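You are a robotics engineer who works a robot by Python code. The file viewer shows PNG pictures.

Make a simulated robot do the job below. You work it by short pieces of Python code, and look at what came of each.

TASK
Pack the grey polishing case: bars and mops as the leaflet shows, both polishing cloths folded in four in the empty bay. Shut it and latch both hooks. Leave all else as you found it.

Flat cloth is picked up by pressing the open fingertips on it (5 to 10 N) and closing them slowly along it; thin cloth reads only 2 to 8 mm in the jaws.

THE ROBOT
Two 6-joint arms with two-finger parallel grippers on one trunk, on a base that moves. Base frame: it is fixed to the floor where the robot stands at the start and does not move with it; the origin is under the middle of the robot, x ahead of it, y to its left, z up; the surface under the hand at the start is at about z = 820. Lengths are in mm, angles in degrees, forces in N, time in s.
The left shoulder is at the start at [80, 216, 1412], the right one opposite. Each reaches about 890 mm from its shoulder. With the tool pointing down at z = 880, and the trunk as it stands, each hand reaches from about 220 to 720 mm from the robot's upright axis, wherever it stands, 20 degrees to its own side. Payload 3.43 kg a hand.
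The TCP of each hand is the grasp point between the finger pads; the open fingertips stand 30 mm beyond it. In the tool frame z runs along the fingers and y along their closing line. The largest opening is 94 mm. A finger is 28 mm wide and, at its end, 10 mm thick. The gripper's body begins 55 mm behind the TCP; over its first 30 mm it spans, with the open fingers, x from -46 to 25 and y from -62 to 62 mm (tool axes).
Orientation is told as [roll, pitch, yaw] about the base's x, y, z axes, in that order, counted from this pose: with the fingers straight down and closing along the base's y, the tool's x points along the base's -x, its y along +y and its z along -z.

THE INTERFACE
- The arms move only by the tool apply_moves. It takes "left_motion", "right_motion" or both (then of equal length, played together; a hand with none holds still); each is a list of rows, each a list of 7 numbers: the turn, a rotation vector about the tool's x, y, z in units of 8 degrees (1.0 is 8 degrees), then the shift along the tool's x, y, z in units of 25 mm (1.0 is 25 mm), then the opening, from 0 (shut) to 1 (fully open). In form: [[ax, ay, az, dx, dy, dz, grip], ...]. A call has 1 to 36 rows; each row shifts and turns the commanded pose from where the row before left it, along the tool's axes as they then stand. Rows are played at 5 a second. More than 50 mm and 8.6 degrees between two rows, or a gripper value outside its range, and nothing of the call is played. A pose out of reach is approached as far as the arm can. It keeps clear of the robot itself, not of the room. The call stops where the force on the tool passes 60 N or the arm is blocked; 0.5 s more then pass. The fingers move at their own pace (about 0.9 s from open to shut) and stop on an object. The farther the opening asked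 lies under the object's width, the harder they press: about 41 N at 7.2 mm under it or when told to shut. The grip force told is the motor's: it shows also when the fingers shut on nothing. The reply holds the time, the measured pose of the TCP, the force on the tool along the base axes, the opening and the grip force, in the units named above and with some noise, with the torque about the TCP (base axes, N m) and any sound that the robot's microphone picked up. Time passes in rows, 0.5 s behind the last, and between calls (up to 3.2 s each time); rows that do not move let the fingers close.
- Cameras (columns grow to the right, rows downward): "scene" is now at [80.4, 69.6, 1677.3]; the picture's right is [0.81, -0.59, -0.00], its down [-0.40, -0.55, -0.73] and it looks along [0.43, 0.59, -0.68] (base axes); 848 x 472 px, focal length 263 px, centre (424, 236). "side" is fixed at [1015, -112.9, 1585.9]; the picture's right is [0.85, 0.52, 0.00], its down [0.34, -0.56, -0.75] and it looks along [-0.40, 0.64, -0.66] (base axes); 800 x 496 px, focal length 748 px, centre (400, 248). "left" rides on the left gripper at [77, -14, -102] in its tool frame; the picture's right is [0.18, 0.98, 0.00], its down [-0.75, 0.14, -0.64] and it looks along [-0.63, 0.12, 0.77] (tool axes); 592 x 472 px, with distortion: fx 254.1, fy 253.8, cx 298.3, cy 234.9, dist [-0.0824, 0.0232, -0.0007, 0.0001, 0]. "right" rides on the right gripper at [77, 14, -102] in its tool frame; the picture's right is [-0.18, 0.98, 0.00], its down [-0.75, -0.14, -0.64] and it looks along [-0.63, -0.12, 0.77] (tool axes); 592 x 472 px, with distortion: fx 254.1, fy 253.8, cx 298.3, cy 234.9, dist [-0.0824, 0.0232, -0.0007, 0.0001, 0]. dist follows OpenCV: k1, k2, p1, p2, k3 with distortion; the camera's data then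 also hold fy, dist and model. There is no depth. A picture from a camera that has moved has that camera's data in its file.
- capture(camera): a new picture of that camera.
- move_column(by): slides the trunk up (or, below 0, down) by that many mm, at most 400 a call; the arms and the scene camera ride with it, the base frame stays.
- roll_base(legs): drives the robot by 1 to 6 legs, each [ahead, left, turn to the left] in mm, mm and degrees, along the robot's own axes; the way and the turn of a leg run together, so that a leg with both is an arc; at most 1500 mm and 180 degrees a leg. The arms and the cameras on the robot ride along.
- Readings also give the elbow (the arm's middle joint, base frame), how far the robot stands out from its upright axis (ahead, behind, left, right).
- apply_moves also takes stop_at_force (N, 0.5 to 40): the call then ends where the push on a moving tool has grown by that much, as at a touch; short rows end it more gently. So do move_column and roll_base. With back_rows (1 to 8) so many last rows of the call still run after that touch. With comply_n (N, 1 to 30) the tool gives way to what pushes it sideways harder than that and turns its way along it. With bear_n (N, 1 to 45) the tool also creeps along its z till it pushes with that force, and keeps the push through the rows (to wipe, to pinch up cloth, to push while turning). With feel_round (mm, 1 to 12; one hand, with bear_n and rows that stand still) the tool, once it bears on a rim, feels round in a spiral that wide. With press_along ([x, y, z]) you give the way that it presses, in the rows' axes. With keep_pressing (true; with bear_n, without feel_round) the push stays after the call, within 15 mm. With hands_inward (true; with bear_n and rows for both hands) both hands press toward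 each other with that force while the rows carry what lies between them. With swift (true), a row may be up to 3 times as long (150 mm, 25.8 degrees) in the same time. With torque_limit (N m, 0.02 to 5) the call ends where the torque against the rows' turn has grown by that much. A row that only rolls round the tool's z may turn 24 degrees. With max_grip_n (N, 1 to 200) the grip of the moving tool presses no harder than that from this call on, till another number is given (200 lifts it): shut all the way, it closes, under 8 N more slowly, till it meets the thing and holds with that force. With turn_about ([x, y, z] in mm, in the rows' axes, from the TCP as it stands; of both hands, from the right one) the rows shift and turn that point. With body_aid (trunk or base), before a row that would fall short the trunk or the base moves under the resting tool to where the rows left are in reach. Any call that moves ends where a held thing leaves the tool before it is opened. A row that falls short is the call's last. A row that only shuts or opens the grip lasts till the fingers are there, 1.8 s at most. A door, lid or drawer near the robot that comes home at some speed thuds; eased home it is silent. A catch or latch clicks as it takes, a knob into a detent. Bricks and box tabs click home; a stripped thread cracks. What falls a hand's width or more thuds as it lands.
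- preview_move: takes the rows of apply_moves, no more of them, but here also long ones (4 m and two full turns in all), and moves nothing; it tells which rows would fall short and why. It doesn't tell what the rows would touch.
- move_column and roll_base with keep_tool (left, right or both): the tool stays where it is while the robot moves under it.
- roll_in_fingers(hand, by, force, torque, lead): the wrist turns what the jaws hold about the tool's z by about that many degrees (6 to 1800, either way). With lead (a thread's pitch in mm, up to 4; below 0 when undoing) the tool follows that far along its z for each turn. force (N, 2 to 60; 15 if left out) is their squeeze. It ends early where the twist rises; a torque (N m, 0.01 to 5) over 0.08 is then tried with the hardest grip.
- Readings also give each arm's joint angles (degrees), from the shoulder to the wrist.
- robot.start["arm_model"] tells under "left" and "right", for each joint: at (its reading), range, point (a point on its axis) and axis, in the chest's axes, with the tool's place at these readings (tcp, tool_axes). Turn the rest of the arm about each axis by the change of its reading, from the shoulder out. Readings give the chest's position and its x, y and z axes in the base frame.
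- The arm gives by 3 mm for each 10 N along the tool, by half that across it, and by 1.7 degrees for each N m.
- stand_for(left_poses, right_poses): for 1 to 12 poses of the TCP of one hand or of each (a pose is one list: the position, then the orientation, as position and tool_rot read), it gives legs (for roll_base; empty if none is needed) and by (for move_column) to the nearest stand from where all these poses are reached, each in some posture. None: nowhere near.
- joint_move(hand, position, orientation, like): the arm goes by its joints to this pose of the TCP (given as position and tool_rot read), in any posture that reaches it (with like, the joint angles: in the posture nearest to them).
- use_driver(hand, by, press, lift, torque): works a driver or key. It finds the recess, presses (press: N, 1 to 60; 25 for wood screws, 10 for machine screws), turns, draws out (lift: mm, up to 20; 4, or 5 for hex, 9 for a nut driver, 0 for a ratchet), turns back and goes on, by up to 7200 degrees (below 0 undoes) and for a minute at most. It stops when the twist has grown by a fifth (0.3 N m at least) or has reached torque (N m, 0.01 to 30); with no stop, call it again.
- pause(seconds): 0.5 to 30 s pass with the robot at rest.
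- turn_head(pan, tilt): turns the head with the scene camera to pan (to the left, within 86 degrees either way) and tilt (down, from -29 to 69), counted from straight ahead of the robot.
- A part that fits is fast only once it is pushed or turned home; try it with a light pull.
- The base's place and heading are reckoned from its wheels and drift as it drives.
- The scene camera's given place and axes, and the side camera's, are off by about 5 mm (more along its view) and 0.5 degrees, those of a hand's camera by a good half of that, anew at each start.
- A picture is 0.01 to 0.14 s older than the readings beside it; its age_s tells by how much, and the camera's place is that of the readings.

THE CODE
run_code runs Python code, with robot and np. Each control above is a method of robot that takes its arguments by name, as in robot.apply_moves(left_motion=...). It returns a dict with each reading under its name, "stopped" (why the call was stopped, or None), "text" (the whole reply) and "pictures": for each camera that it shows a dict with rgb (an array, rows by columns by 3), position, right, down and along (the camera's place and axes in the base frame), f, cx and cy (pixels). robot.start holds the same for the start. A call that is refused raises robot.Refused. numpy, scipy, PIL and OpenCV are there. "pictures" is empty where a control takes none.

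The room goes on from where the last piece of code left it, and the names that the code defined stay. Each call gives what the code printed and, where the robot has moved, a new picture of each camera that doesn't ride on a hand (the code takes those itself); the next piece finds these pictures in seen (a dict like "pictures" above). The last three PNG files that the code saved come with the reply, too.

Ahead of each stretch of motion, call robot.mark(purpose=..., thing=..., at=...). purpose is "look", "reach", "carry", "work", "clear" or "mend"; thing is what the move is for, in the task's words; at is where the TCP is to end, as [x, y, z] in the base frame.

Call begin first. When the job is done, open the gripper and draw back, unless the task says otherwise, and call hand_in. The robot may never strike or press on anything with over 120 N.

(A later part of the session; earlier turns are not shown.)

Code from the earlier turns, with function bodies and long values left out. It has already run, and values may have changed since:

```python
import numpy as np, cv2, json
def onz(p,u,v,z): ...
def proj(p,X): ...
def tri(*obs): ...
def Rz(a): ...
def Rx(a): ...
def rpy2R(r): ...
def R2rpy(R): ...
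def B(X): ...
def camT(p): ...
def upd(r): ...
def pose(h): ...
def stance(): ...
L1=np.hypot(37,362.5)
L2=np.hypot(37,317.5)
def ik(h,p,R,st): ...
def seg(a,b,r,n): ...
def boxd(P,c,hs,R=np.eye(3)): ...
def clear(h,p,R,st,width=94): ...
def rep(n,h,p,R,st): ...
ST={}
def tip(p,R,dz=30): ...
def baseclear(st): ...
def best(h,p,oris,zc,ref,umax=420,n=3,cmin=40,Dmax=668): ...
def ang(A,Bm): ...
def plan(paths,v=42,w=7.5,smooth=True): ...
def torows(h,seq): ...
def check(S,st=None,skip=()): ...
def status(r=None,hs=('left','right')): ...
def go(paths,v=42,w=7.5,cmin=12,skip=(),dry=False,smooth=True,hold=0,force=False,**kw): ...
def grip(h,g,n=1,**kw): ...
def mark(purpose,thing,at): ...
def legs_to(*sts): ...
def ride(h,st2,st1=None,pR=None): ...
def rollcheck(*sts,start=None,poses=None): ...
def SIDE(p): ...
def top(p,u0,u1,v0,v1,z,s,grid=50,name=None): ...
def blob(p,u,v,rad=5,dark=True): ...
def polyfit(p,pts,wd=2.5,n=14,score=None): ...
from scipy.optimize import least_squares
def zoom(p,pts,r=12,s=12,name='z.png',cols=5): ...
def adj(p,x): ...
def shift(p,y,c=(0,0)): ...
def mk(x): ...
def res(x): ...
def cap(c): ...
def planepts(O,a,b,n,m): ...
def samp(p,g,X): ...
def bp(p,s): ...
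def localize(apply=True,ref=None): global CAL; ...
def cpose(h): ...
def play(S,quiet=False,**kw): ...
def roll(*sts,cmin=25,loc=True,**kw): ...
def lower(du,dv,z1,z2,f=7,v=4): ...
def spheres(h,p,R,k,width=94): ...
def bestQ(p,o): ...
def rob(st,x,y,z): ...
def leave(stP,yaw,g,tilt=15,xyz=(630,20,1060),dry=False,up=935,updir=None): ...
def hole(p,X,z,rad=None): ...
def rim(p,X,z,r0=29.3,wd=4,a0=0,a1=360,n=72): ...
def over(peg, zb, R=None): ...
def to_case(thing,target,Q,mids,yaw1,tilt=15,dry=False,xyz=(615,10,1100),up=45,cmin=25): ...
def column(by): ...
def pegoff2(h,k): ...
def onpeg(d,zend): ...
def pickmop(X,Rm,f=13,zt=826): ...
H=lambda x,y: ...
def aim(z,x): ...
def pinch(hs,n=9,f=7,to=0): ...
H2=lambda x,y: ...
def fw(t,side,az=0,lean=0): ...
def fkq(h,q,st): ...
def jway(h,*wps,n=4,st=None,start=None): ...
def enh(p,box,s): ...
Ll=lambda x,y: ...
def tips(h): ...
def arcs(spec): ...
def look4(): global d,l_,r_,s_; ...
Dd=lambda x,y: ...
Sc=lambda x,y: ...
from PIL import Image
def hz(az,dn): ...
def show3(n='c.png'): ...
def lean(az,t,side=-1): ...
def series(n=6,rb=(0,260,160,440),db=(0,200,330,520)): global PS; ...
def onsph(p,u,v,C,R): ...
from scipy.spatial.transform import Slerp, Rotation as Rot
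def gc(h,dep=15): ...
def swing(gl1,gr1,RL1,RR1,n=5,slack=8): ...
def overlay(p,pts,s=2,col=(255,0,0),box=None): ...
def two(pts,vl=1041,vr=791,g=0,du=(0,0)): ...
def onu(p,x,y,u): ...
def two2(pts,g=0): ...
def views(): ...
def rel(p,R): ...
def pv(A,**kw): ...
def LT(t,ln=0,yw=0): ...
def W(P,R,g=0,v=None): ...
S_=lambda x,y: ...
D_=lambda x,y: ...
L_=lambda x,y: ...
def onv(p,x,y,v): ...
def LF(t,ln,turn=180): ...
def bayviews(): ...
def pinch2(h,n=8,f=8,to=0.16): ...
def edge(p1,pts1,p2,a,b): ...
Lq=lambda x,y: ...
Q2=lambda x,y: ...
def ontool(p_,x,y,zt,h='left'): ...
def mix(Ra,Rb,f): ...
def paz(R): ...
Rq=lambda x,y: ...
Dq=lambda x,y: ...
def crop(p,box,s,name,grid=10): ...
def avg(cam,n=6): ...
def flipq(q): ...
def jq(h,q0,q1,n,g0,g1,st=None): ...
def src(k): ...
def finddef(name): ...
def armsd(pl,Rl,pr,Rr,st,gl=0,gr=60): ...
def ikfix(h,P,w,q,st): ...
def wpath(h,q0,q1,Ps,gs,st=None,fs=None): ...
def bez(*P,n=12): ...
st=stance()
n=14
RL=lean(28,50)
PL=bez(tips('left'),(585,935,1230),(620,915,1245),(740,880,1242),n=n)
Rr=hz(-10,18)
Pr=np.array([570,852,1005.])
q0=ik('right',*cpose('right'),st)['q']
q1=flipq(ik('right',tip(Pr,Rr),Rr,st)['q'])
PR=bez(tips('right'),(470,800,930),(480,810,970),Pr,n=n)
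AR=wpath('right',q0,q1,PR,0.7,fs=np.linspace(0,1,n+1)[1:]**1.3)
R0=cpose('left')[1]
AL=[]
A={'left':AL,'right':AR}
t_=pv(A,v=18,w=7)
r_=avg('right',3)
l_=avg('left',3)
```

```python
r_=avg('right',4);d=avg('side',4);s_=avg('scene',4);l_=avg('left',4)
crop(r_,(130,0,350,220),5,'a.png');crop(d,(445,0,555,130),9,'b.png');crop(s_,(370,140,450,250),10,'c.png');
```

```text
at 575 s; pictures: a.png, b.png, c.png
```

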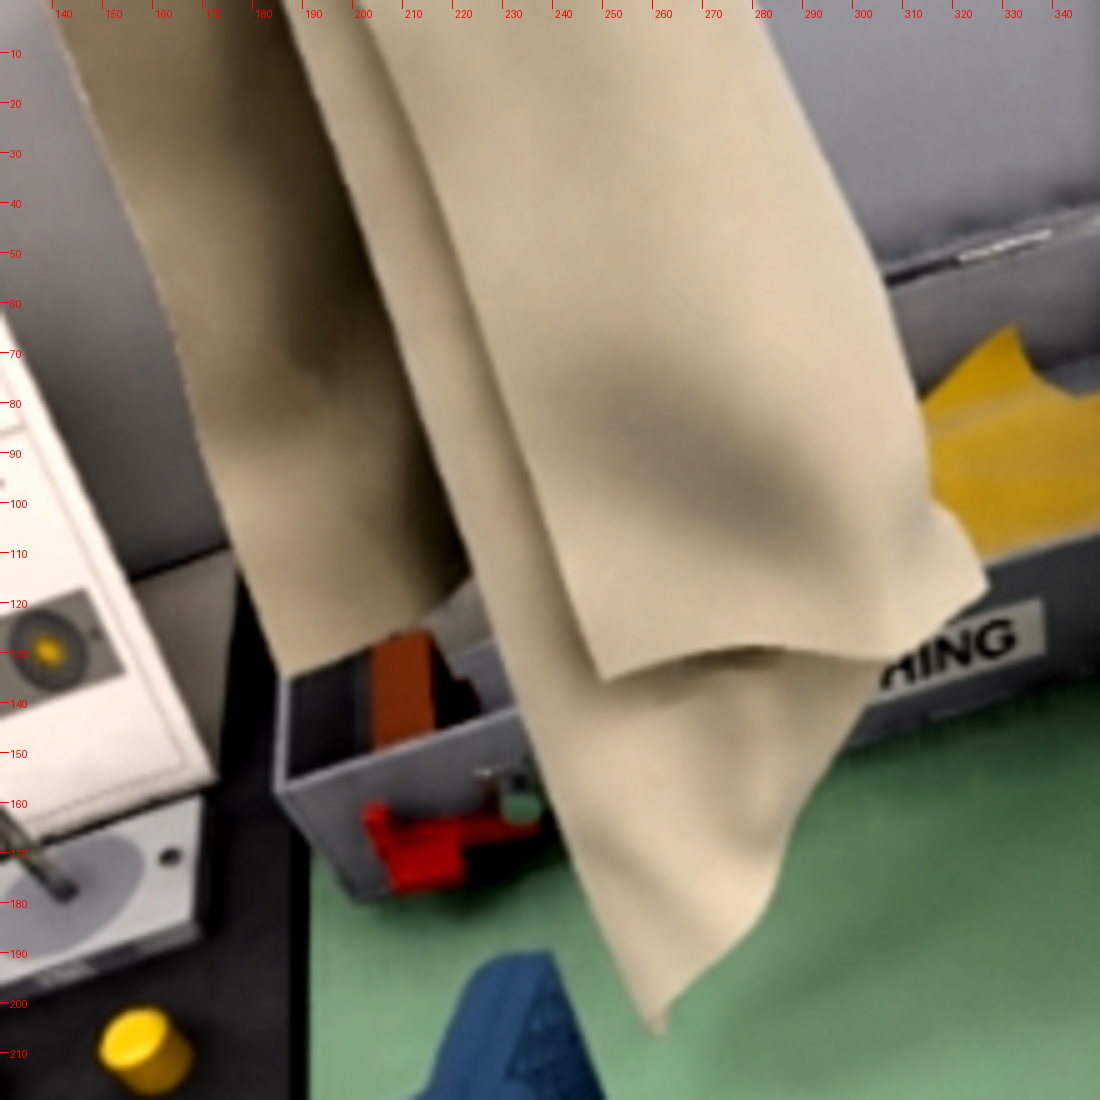

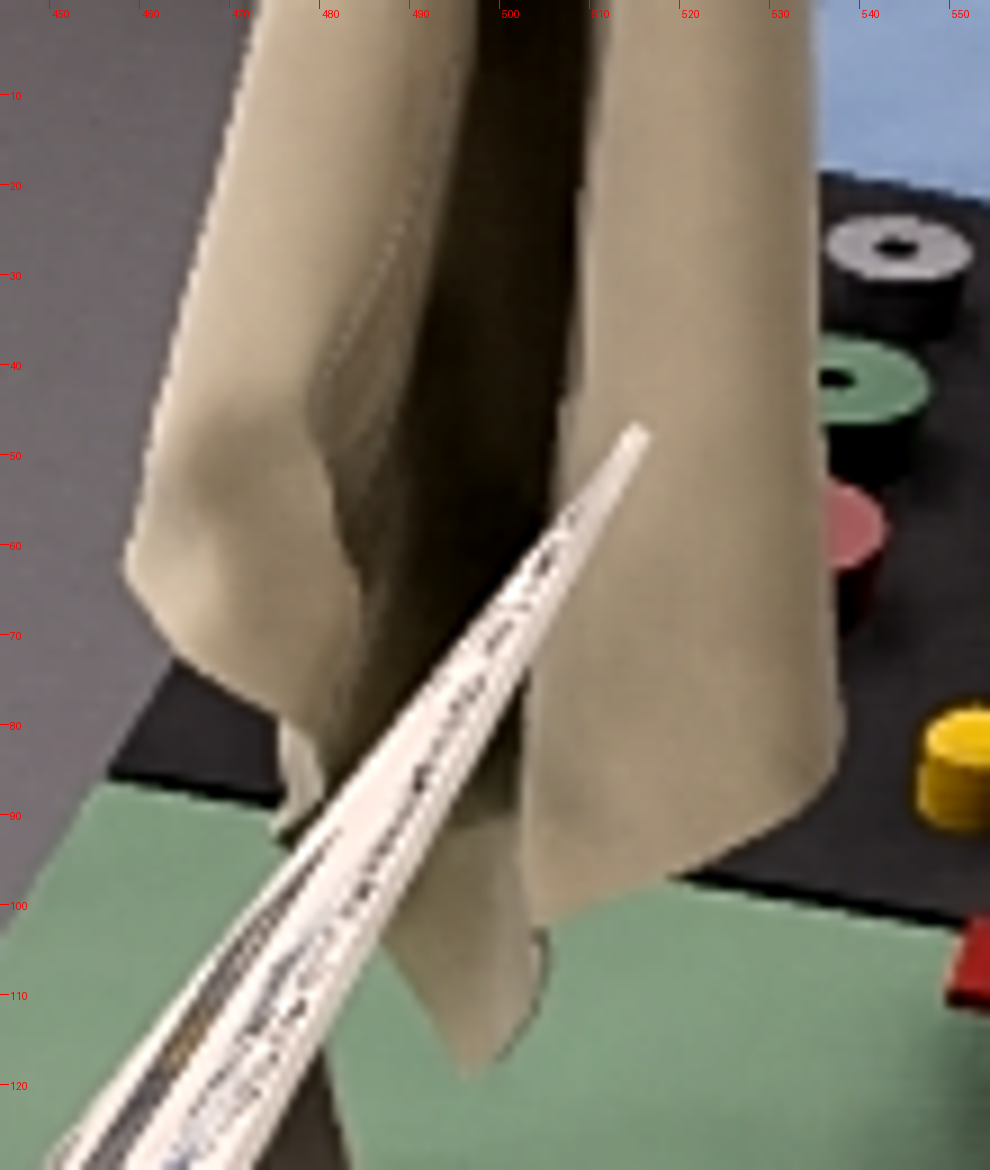

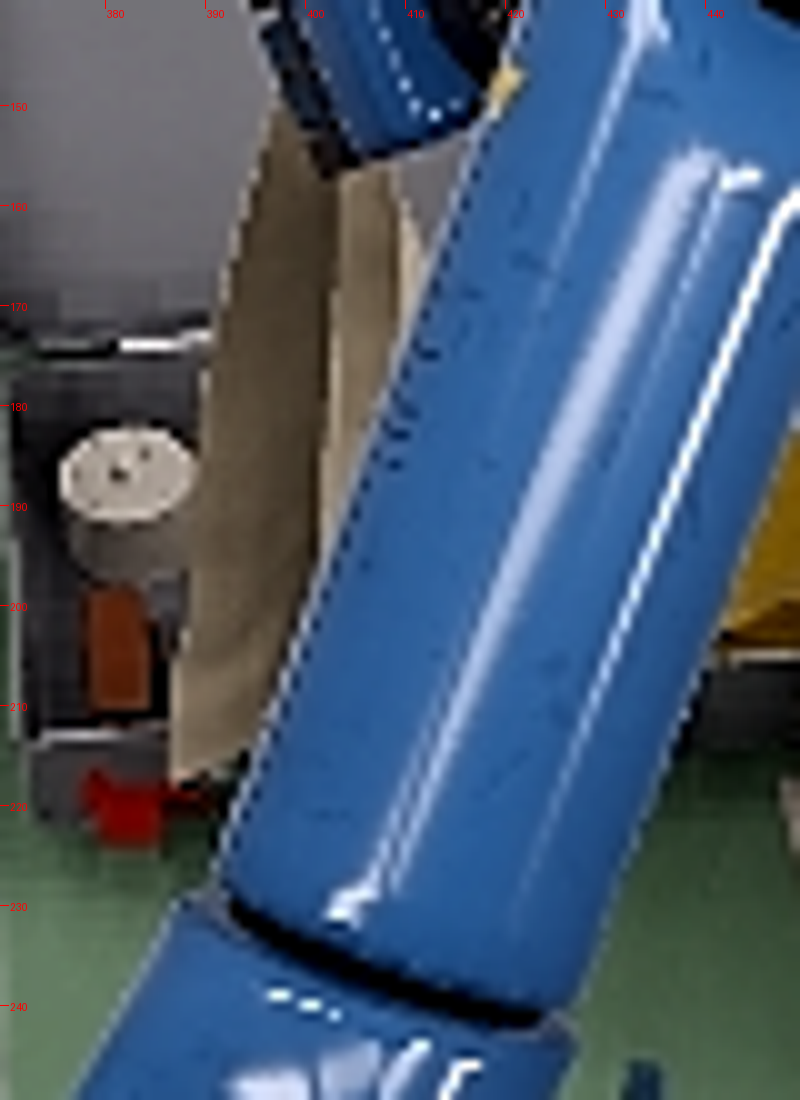

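```python
G=gc('left');print('G',G)
C_=tri((r_,187,135),(s_,386.5,217.5));print('C',C_,np.linalg.norm(C_[0]-G))
print('A sph',onsph(r_,250.5,135.5,G,277),onsph(r_,250.5,135.5,G,283))
for nm,a,b in [('bulge',(308,131),(458.5,63)),('bulge2',(308,131),(465,73)),('mid',(280,129),(458.5,63)),('A',(250.5,135.5),(458.5,63)),('fold',(327,117),(481,81)),('fold2',(327,117),(484,68)),('D',(261,206),(497,119)),('D2',(261,206),(475,92)),('D3',(283,180),(505,106))]:
    X=tri((r_,*a),(d,*b));print(nm,X,np.linalg.norm(X[0]-G))
for P_ in onsph(r_,250.5,135.5,G,280): print(P_,proj(d,P_),proj(s_,P_))
print(proj(d,C_[0]))
```

```text
G [ 729.9  874.6 1251.6]
C (array([739.8, 952.2, 966.3]), [2.422590964150098, 2.4225909641500714]) 295.8315611704113
A sph [array([ 498.,  858., 1101.]), array([685., 877., 978.])] [array([ 486.,  857., 1108.]), array([697., 879., 971.])]
bulge (array([666.1, 826.9, 980.4]), [2.3320639234182514, 2.3320639234185236]) 282.68731192287765
bulge2 (array([680.9, 823.5, 967.7]), [0.36628575520907014, 0.36628575520915646]) 292.65321470045285
mid (array([667.2, 845.4, 979.9]), [7.388813124988626, 7.388813124988693]) 280.4309194940345
A (array([665. , 868.1, 975.9]), [15.243434641521688, 15.24343464152141]) 283.36435118128
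fold (array([710.4, 800.9, 964. ]), [7.587231461994884, 7.587231461994817]) 297.5284992918407
fold2 (array([705.9, 807.7, 976.6]), [16.63620943175311, 16.63620943175291]) 284.07231617406114
D (array([725.1, 906.9, 836.7]), [2.37130353888872, 2.371303538888936]) 416.19763929508014
D2 (array([679.9, 898.4, 888.7]), [3.53102229484279, 3.5310222948429515]) 367.17192575695594
D3 (array([736.6, 869.7, 878.2]), [14.632727794893292, 14.63272779489334]) 373.54604421638277
[ 492.  857. 1105.] [[367.8 -29. ]] [[424.2 253.2]]
[691. 878. 974.] [[479.6  56.7]] [[409.9 224.4]]
[[516.7  47.1]]
at 575 s; pictures: none, as the robot has not moved
```

```python
st=stance();print(L1+L2)
for azL,azR in[(60,-50),(65,-50),(60,-55)]:
  for TL in [(700,900,1242),(720,900,1242),(740,900,1242),(720,920,1242),(720,880,1242)]:
    RL=lean(azL,52);TL=np.array(TL,float);A0=TL+Rz(azL-28)@np.array([-55,-3,-264.]);R=hz(azR,15)
    a=armsd(tip(TL,RL),RL,tip(A0-R[:,2]*90,R),R,st);b=armsd(tip(TL,RL),RL,tip(A0+R[:,2]*25,R),R,st)
    if a and b: print(azL,azR,TL,a[1]['q'].round(),round(a[1]['D']),'|',round(a[0]),round(b[0]),flipq(a[2]['q']).round(),round(a[2]['D']),round(b[2]['D']))
    else: print(azL,azR,TL,'out')
```

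```text
684.0320184885982
60 -50 [ 700.  900. 1242.] [ -39.   59.    0.   62.  -59. -114.   69.] 622 | 83 83 [-51.  31.   0.  55. 106. 100.  97.] 637 645
60 -50 [ 720.  900. 1242.] [ -37.   62.    0.   55.  -57. -111.   72.] 638 | 84 78 [-49.  34.   0.  50. 106.  98.  98.] 648 658
60 -50 [ 740.  900. 1242.] [ -36.   66.    0.   47.  -56. -108.   75.] 654 | 83 70 [-48.  37.   0.  44. 106.  96. 101.] 659 671
60 -50 [ 720.  920. 1242.] [ -36.   60.    0.   60.  -58. -112.   69.] 626 | 57 50 [-51.  38.   0.  43. 107.  98. 102.] 661 668
60 -50 [ 720.  880. 1242.] [ -39.   65.    0.   49.  -56. -111.   75.] 650 | 106 101 [-48.  30.   0.  56. 106.  97.  96.] 635 648
65 -50 [ 700.  900. 1242.] [ -38.   62.    0.   55.  -59. -116.   75.] 638 | 99 97 [-51.  31.   0.  56. 106. 100.  96.] 636 645
65 -50 [ 720.  900. 1242.] [ -37.   66.    0.   47.  -57. -113.   78.] 654 | 101 95 [-49.  34.   0.  51. 106.  97.  98.] 647 658
65 -50 [ 740.  900. 1242.] [ -36.   71.    0.   36.  -55. -109.   83.] 670 | 105 94 [-47.  37.   0.  44. 106.  95. 100.] 658 671
65 -50 [ 720.  920. 1242.] [ -36.   63.    0.   53.  -58. -113.   75.] 642 | 73 67 [-50.  38.   0.  43. 107.  98. 102.] 660 668
65 -50 [ 720.  880. 1242.] [ -39.   70.    0.   39.  -56. -112.   83.] 666 | 125 120 [-48.  30.   0.  57. 106.  97.  95.] 634 648
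60 -55 [ 700.  900. 1242.] [ -39.   59.    0.   62.  -59. -114.   69.] 622 | 46 57 [-50.  38.   0.  43. 108. 103. 103.] 659 660
60 -55 [ 720.  900. 1242.] [ -37.   62.    0.   55.  -57. -111.   72.] 638 | 39 45 [-49.  42.   0.  36. 108. 100. 106.] 670 672
60 -55 [ 740.  900. 1242.] out
60 -55 [ 720.  920. 1242.] [ -36.   60.    0.   60.  -58. -112.   69.] 626 | -22 -8 [-50.  51.   0.  18. 110.  98. 115.] 683 683
60 -55 [ 720.  880. 1242.] [ -39.   65.    0.   49.  -56. -111.   75.] 650 | 72 75 [-48.  37.   0.  45. 107. 100. 102.] 658 662
at 575 s; pictures: none, as the robot has not moved
```

```python
RL=lean(60,52);TL=np.array([722,880,1242.]);A0=TL+Rz(32)@np.array([-55,-3,-264.]);Rr=hz(-50,15);Pr=A0-Rr[:,2]*90
n=8
A=arcs({'left':(bez(tips('left'),TL,n=n),RL,0),'right':(bez(tips('right'),(585,900,1003),Pr,n=n),Rr,0.5)})
t_=pv(A,v=14,w=4);print(t_)
assert 'every row' in t_
mark('reach','cream polishing cloth (second corner)',A['right'][-1][0])
go(A,v=14,w=4,hold=4)
print(ST['right_joint angles'],ST['left_joint angles'])
for i in range(6): cap('right')
r_=avg('right',2);d=avg('side',2);s_=avg('scene',2);l_=avg('left',2)
Image.fromarray(np.hstack([l_['rgb'],r_['rgb']])).resize((1776,708),Image.LANCZOS).save('c.png')
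```

```text
every row is in reach
left [ 709.4  858.9 1261.8] [ -0.1 -51.9  59.9] w 2.0 g 40.8 F [-1.8 -1.7  1.6]
right [ 601.8  936.5 1009.2] [  0.6  74.9 130.8] w 46.5 g 0.0 F [ 2.6 -2.2 -4.8]
t 578.7 stopped None stance [  41.   908.1    0.4 1412.3]
  > left joints allow a turn about the tool's z of: [240.0, -90.0]
  > right joints allow a turn about the tool's z of: [70.0, -260.0]
  > stops so far: 1
[-47.9, 30.1, 0.0, 56.7, 105.6, 97.0, 95.1] [-38.9, 65.2, 0.0, 48.6, -56.4, -110.7, 75.4]
at 580 s; pictures: scene, side, c.png
```

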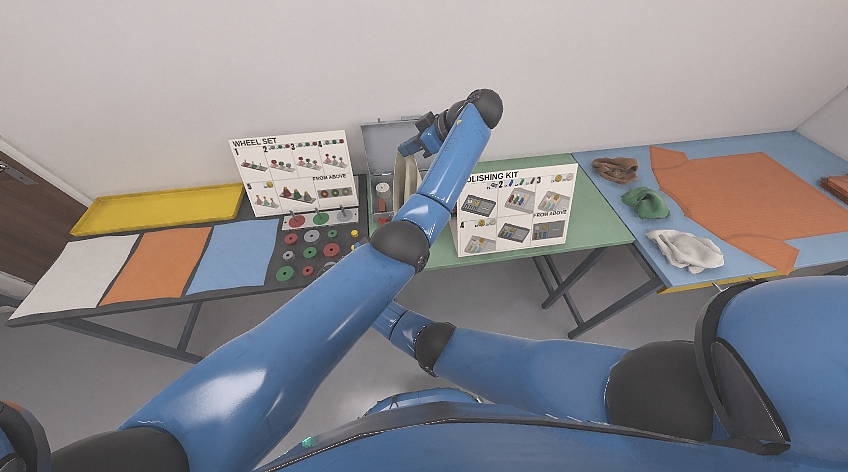

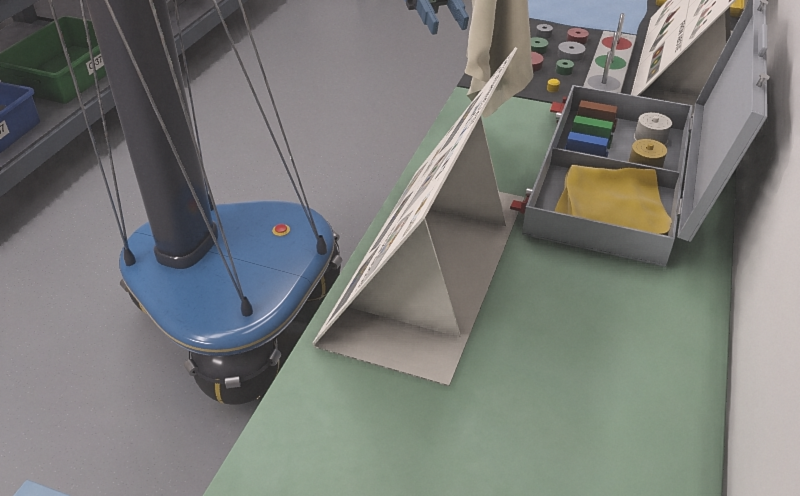

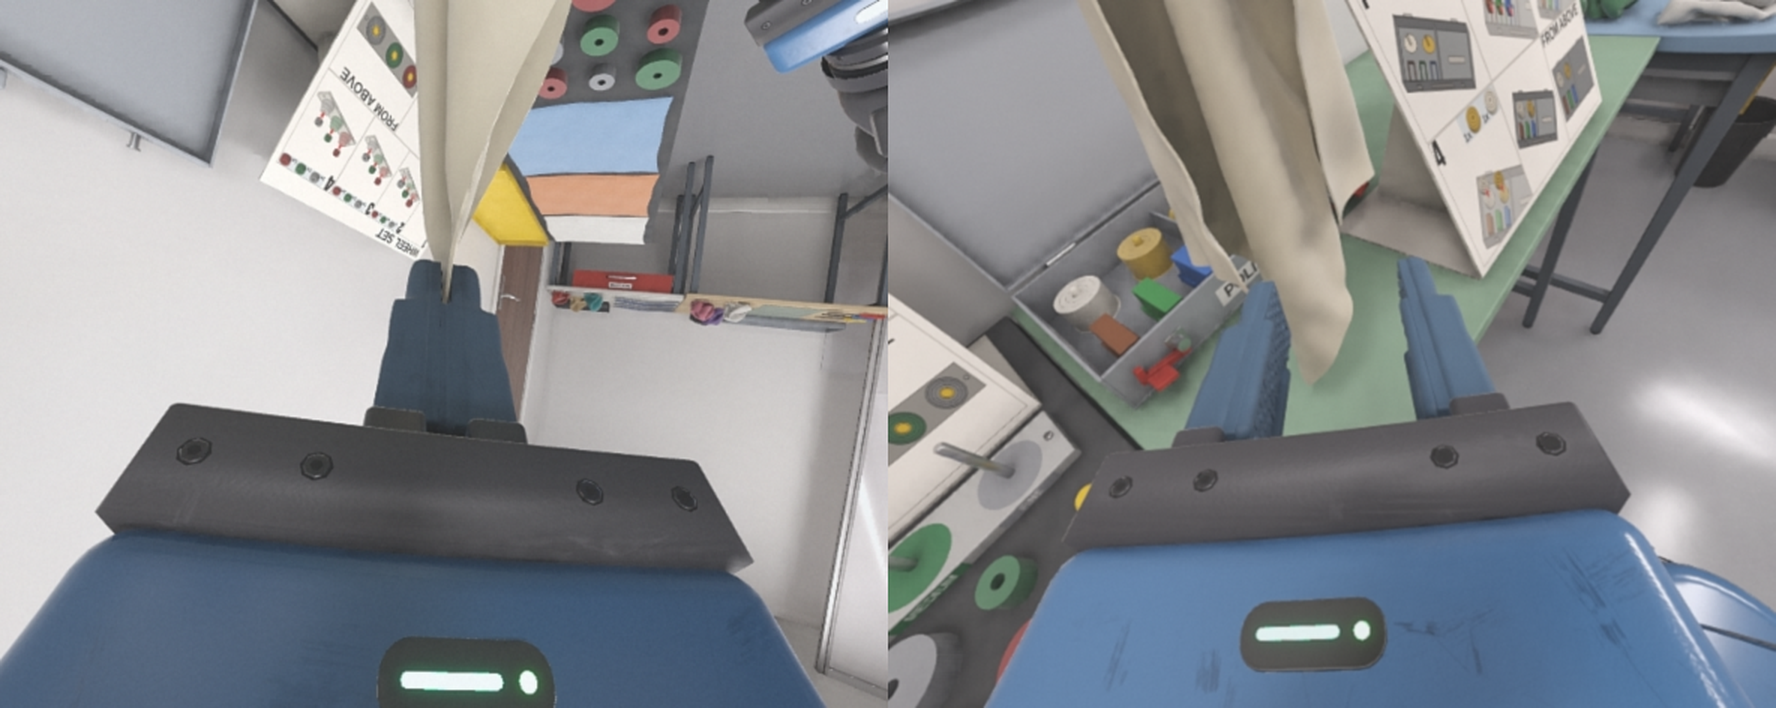

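```python
r_=avg('right',4);d=avg('side',4);s_=avg('scene',4)
crop(r_,(180,20,380,260),5,'a.png');crop(d,(435,0,545,130),9,'b.png');crop(s_,(370,140,450,250),10,'c.png');
G0=np.array([729.9,874.6,1251.6]);G=gc('left')
for P_ in [(665,874,989.),(685,877,978.),(697,879,971.)]:
    X=G+Rz(32)@(np.array(P_)-G0);print(X,proj(r_,X),proj(d,X))
```

```text
[661.4 834.9 988.6] [[321.1 127.9]] [[456.5  57.1]]
[676.7 848.  977.6] [[299.6 143.2]] [[467.   61.1]]
[685.9 856.1 970.6] [[287.7 152.3]] [[473.1  63.6]]
at 580 s; pictures: a.png, b.png, c.png
```

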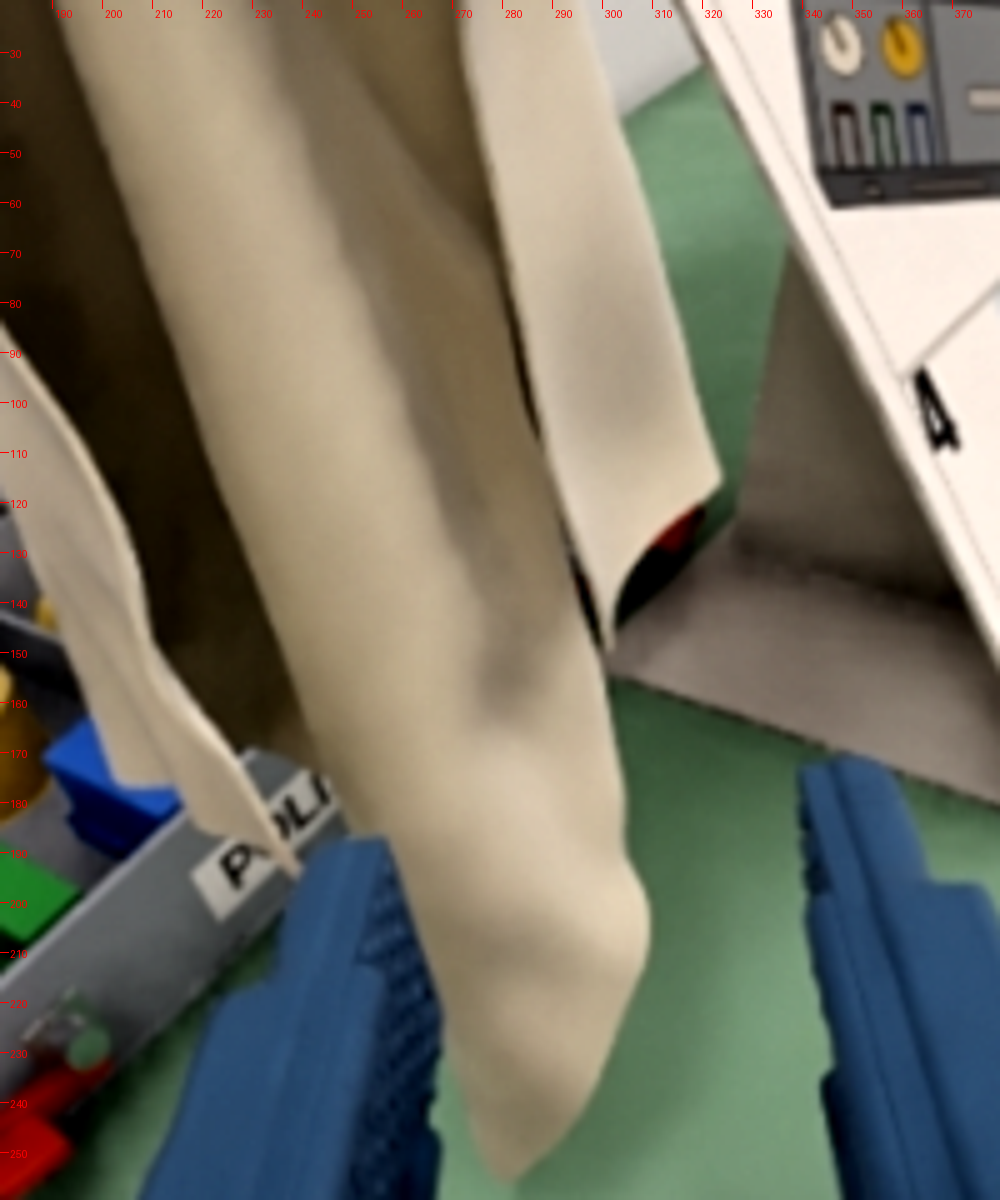

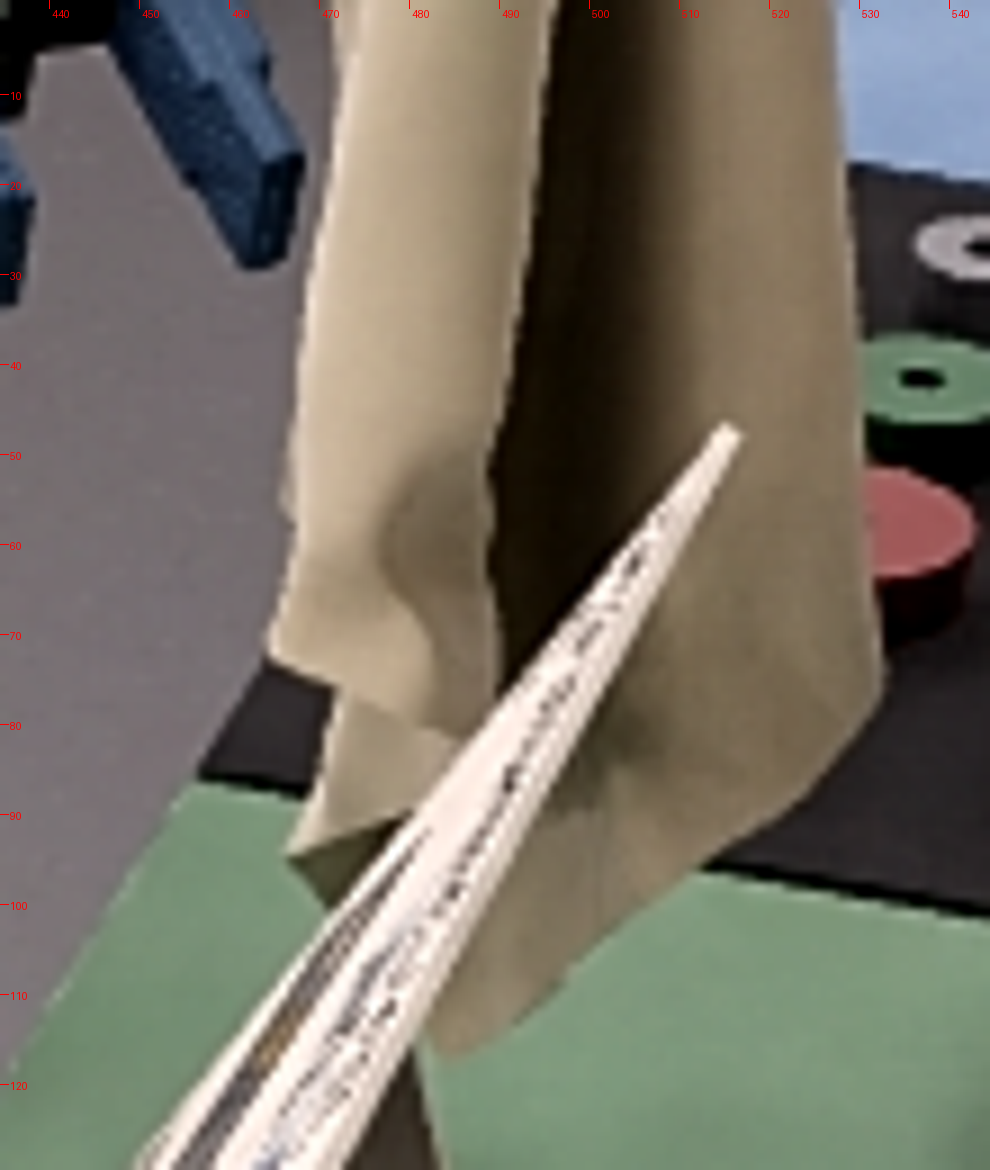

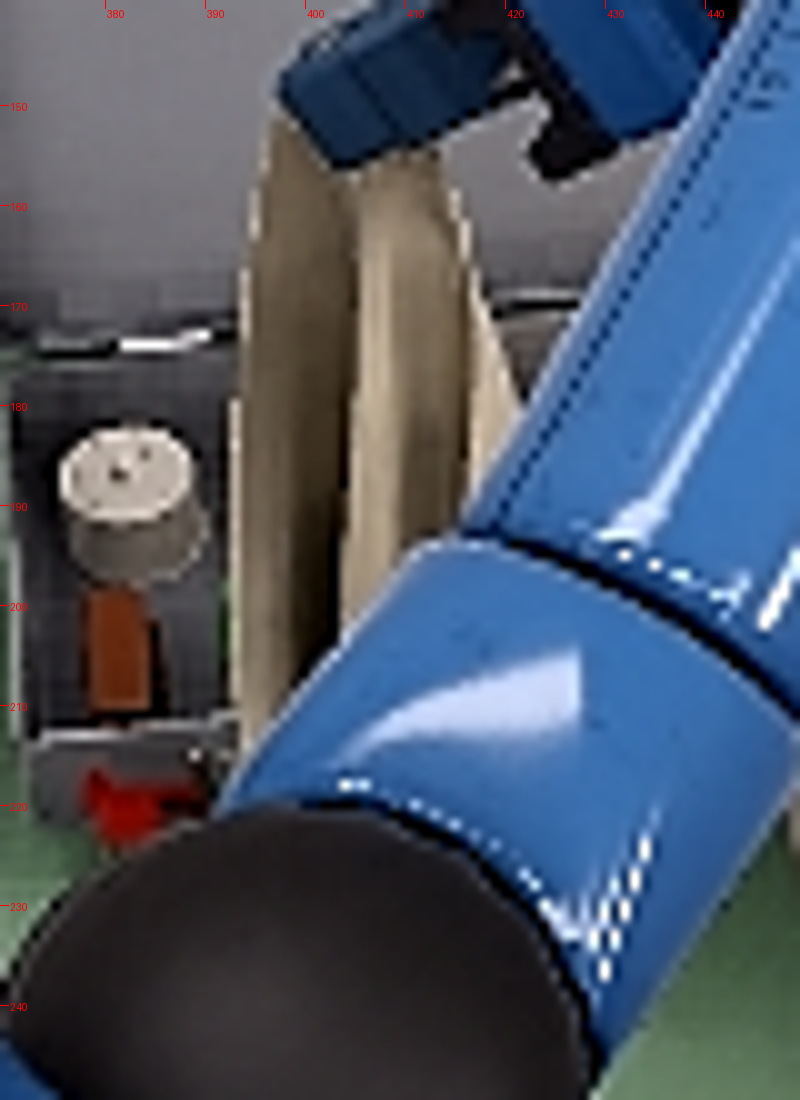

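```python
print(tri((r_,302,149.5),(d,465.5,56)),tri((r_,323.5,116),(d,464.5,72)))
print(onz(r_,302,149.5,973),onz(r_,302,149.5,978))
r_prev=r_
A0=np.array([673,848,974.]);Rr=hz(-52,8);fh=np.array([np.cos(np.radians(-52)),np.sin(np.radians(-52)),0]);rt=np.array([fh[1],-fh[0],0])
Pg=A0+fh*25+rt*11+[0,0,13];Pr=Pg-Rr[:,2]*52
print(Pg,Pr,ik('right',tip(Pg,Rr),Rr,stance())['D'])
A=arcs({'right':(bez(tips('right'),Pr-Rr[:,2]*30,Pr,n=5),Rr,0.38)})
t_=pv(A,v=12,w=4);print(t_)
assert 'every row' in t_
mark('reach','cream polishing cloth (second corner)',tip(Pg,Rr))
go(A,v=12,w=4,hold=1)
r_=avg('right',3);d=avg('side',3)
crop(r_,(180,20,380,260),5,'a.png');crop(d,(435,0,545,130),9,'b.png');
```

```text
(array([669.1, 857.2, 980.5]), [2.0561079017344452, 2.056107901734445]) (array([682.9, 805. , 978.7]), [2.3336699458363417, 2.333669945836201])
[673.8 849.6 973. ] [669.  854.6 978. ]
[679.7 821.5 987. ] [648.  862.1 994.2] 650.5974572678472
every row is in reach
right [629.  884.7 998.4] [ -0.3  81.6 127.7] w 35.6 g 0.2 F [ 2.8  1.4 -4.4]
t 582.1 stopped None stance [  41.   908.     0.4 1412.3]
  > right joints allow a turn about the tool's z of: [70.0, -270.0]
  > stops so far: 1
at 582 s; pictures: scene, side, a.png, b.png
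```

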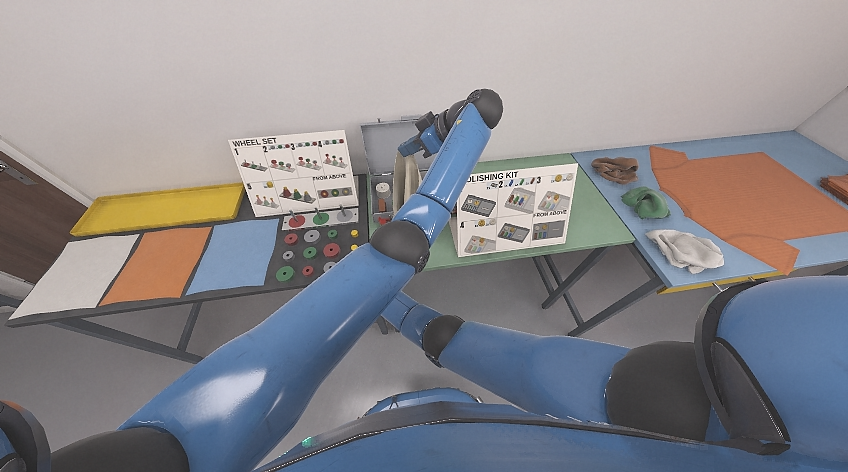

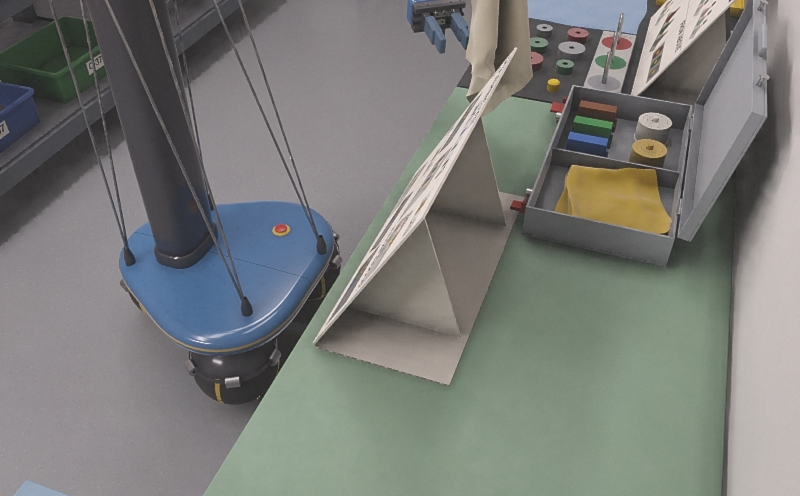

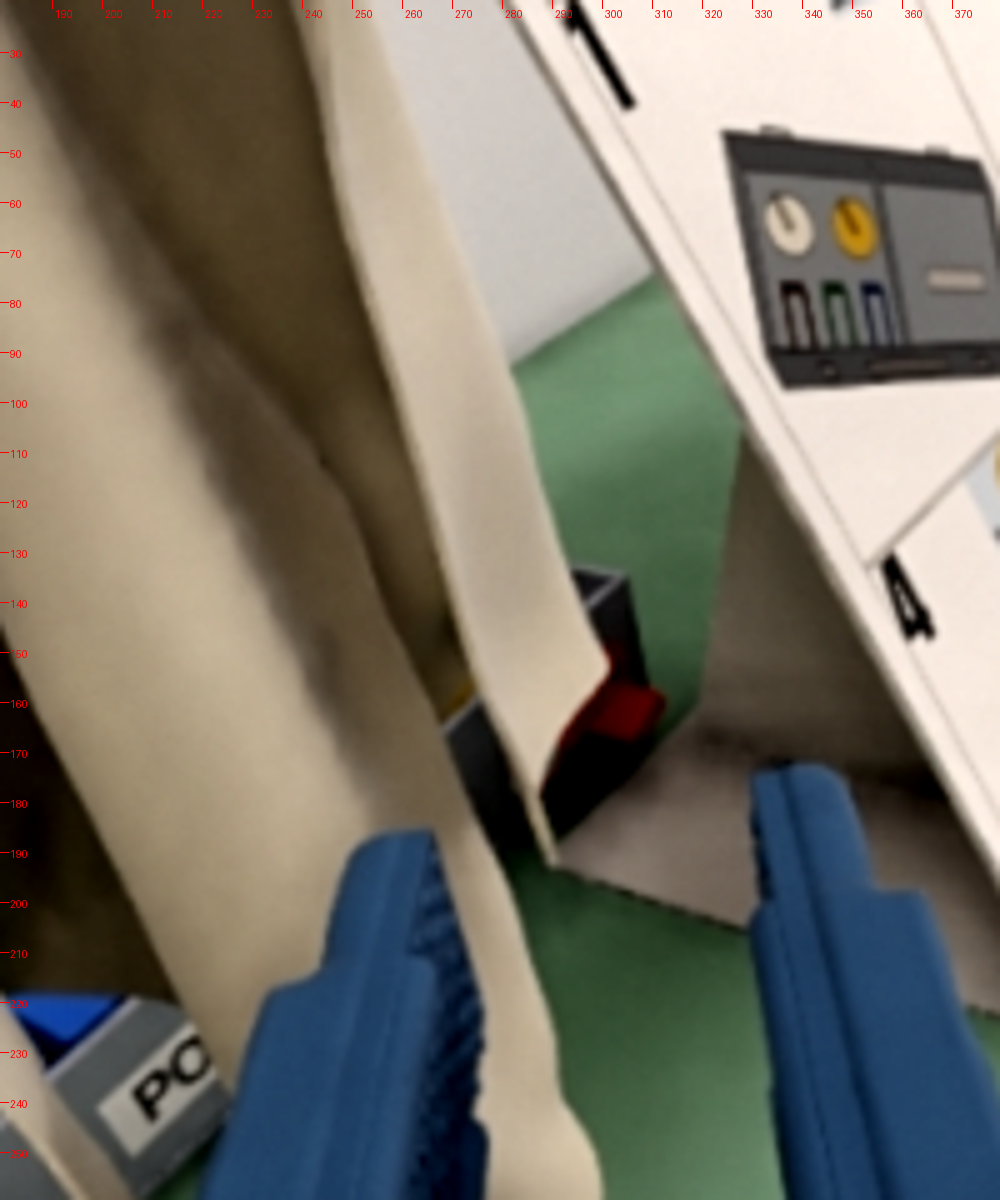

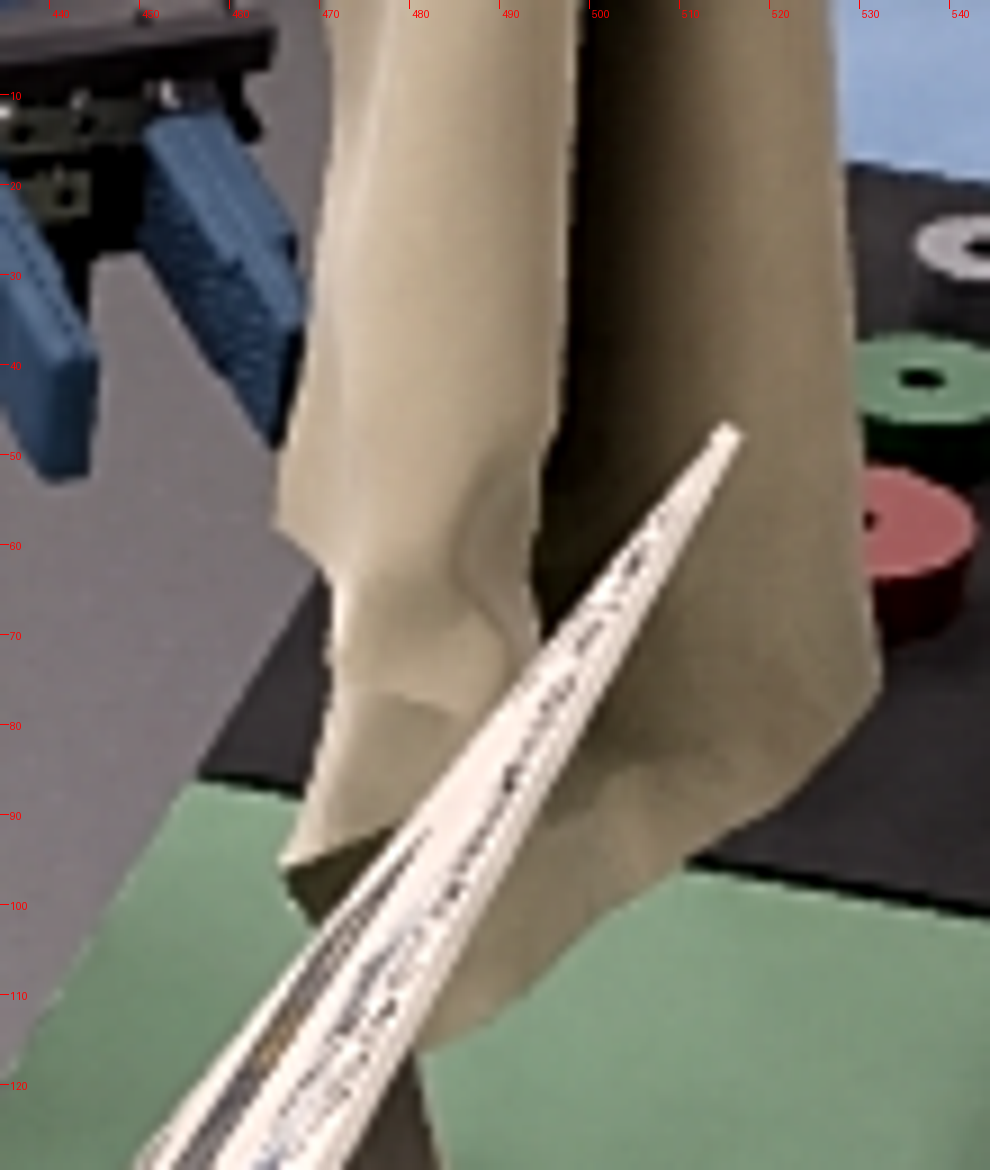

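```python
X=tri((r_,290.5,193),(d,465,57.5));print(X)
p,R=pose('right');print('tool',R.T@(X[0]-p))
for z in (970,975,980,985): Y=onz(r_,290.5,193,z);print(Y,R.T@(Y-p),proj(d,Y))
for sx in (14,-14):
  for sy in(-17.8,-27.8,17.8,27.8): print(sx,sy,proj(d,p+R@[sx,sy,30]),proj(r_,p+R@[sx,sy,30]))
X2=tri((r_,301,153),(d,471,75));print(X2,R.T@(X2[0]-p))
```

```text
(array([670.1, 850.2, 981. ]), [2.2797455444268624, 2.279745544426528])
tool [ -9.6 -11.2  54.4]
[677.7 840.4 970. ] [-18.6 -11.2  68.4] [[466.   67.2]]
[673.  844.8 975. ] [-14.6 -10.1  61.3] [[464.3  62.9]]
[668.3 849.2 980. ] [-10.6  -9.1  54.3] [[462.6  58.7]]
[663.6 853.6 985. ] [-6.6 -8.1 47.3] [[460.9  54.4]]
14 -17.8 [[463.9  37.8]] [[266.  180.6]]
14 -27.8 [[469.3  37. ]] [[249.3 183.5]]
14 17.8 [[444.5  40.6]] [[327.8 169.9]]
14 27.8 [[439.   41.4]] [[345.7 167. ]]
-14 -17.8 [[462.2  51.6]] [[277.5 219.2]]
-14 -27.8 [[467.5  50.8]] [[262.4 221.5]]
-14 17.8 [[443.   54.4]] [[332.9 210.7]]
-14 27.8 [[437.6  55.2]] [[348.9 208.3]]
(array([696.4, 800.8, 978. ]), [1.4796492906676044, 1.4796492906674201]) [ -4.5  -1.5 109.5]
at 582 s; pictures: none, as the robot has not moved
```

```python
p,R=cpose('right');pg=p+R@np.array([1.5,0,49.])
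go({'right':[(pg,R,0.38)]},v=11,hold=1)
r_=avg('right',3);d=avg('side',3)
crop(r_,(190,80,390,300),5,'a.png');crop(d,(435,0,545,130),9,'b.png');
```

```text
right [659.3 846.3 993.2] [ -0.3  81.6 127.7] w 35.6 g 0.1 F [ 1.6  2.1 -5.2]
t 583.8 stopped None stance [  41.   908.     0.4 1412.3]
  > right joints allow a turn about the tool's z of: [70.0, -270.0]
  > stops so far: 1
at 585 s; pictures: scene, side, a.png, b.png
```

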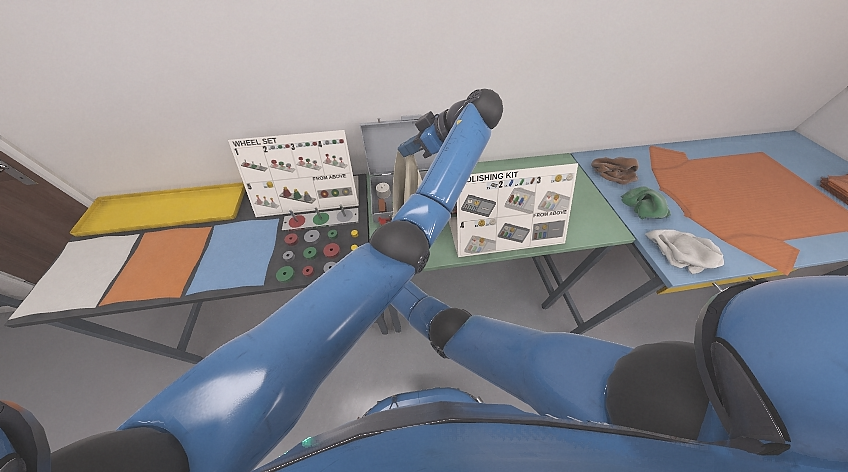

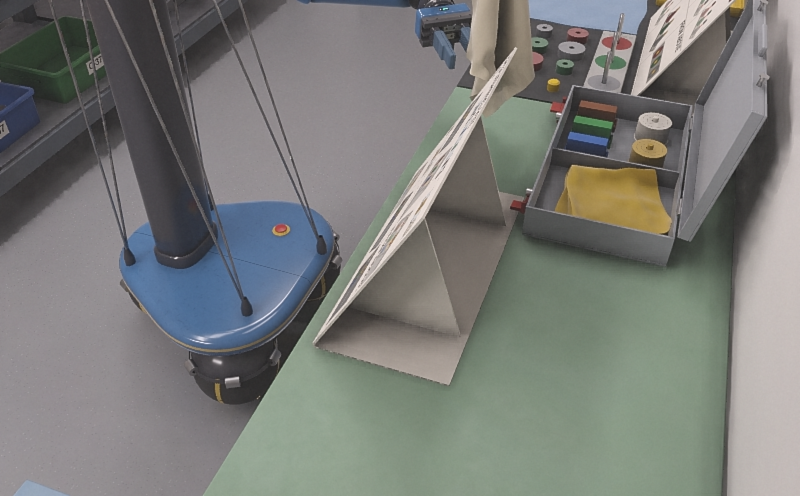

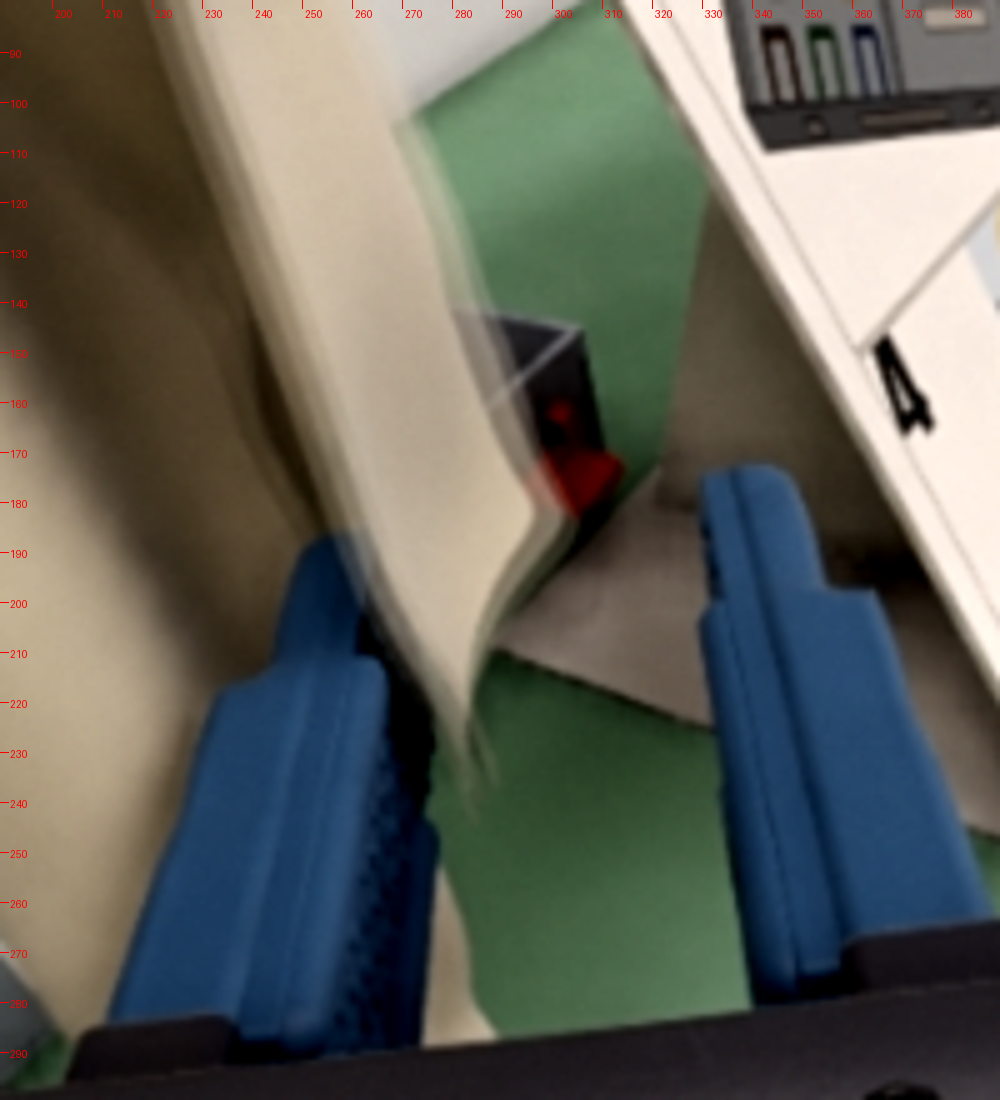

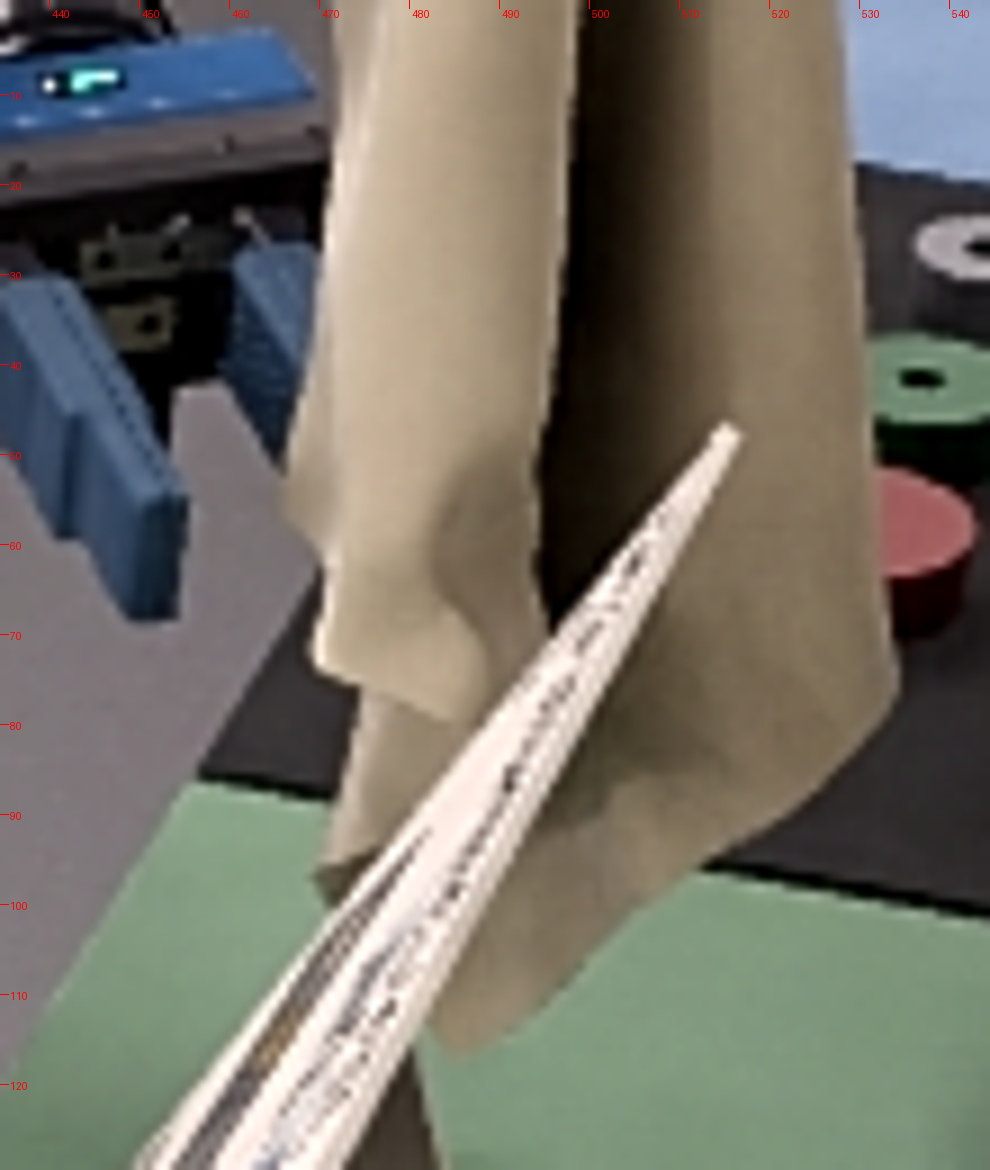

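```python
p,R=cpose('right')
X=tri((r_,285,240),(d,466,56.5));print(X,R.T@(X[0]-p))
go({'right':[(p+R@np.array([0,-3,2.]),R,0.2,2),(p+R@np.array([0,-6,3.]),R,0.0,1.5)]},hold=3,max_grip_n=200)
r_=avg('right',2);d=avg('side',2)
crop(r_,(190,80,390,300),5,'a.png');crop(d,(435,0,545,130),9,'b.png');
print(gc('left'),gc('right'),np.linalg.norm(gc('left')-gc('right')))
```

```text
(array([671.6, 851.6, 982.6]), [2.0297218495767475, 2.029721849576572]) [ -9.8 -12.1   5.2]
right [665.7 847.5 992.4] [  0.   82.2 128. ] w 2.0 g 41.5 F [ 2.   1.2 -4. ]
t 587.5 stopped None stance [  40.9  908.1    0.4 1412.3]
  > right joints allow a turn about the tool's z of: [70.0, -270.0]
  > stops so far: 1
[ 716.1  869.8 1251.2] [675.4 836.8 990.6] 265.86943416692714
at 588 s; pictures: scene, side, a.png, b.png
```

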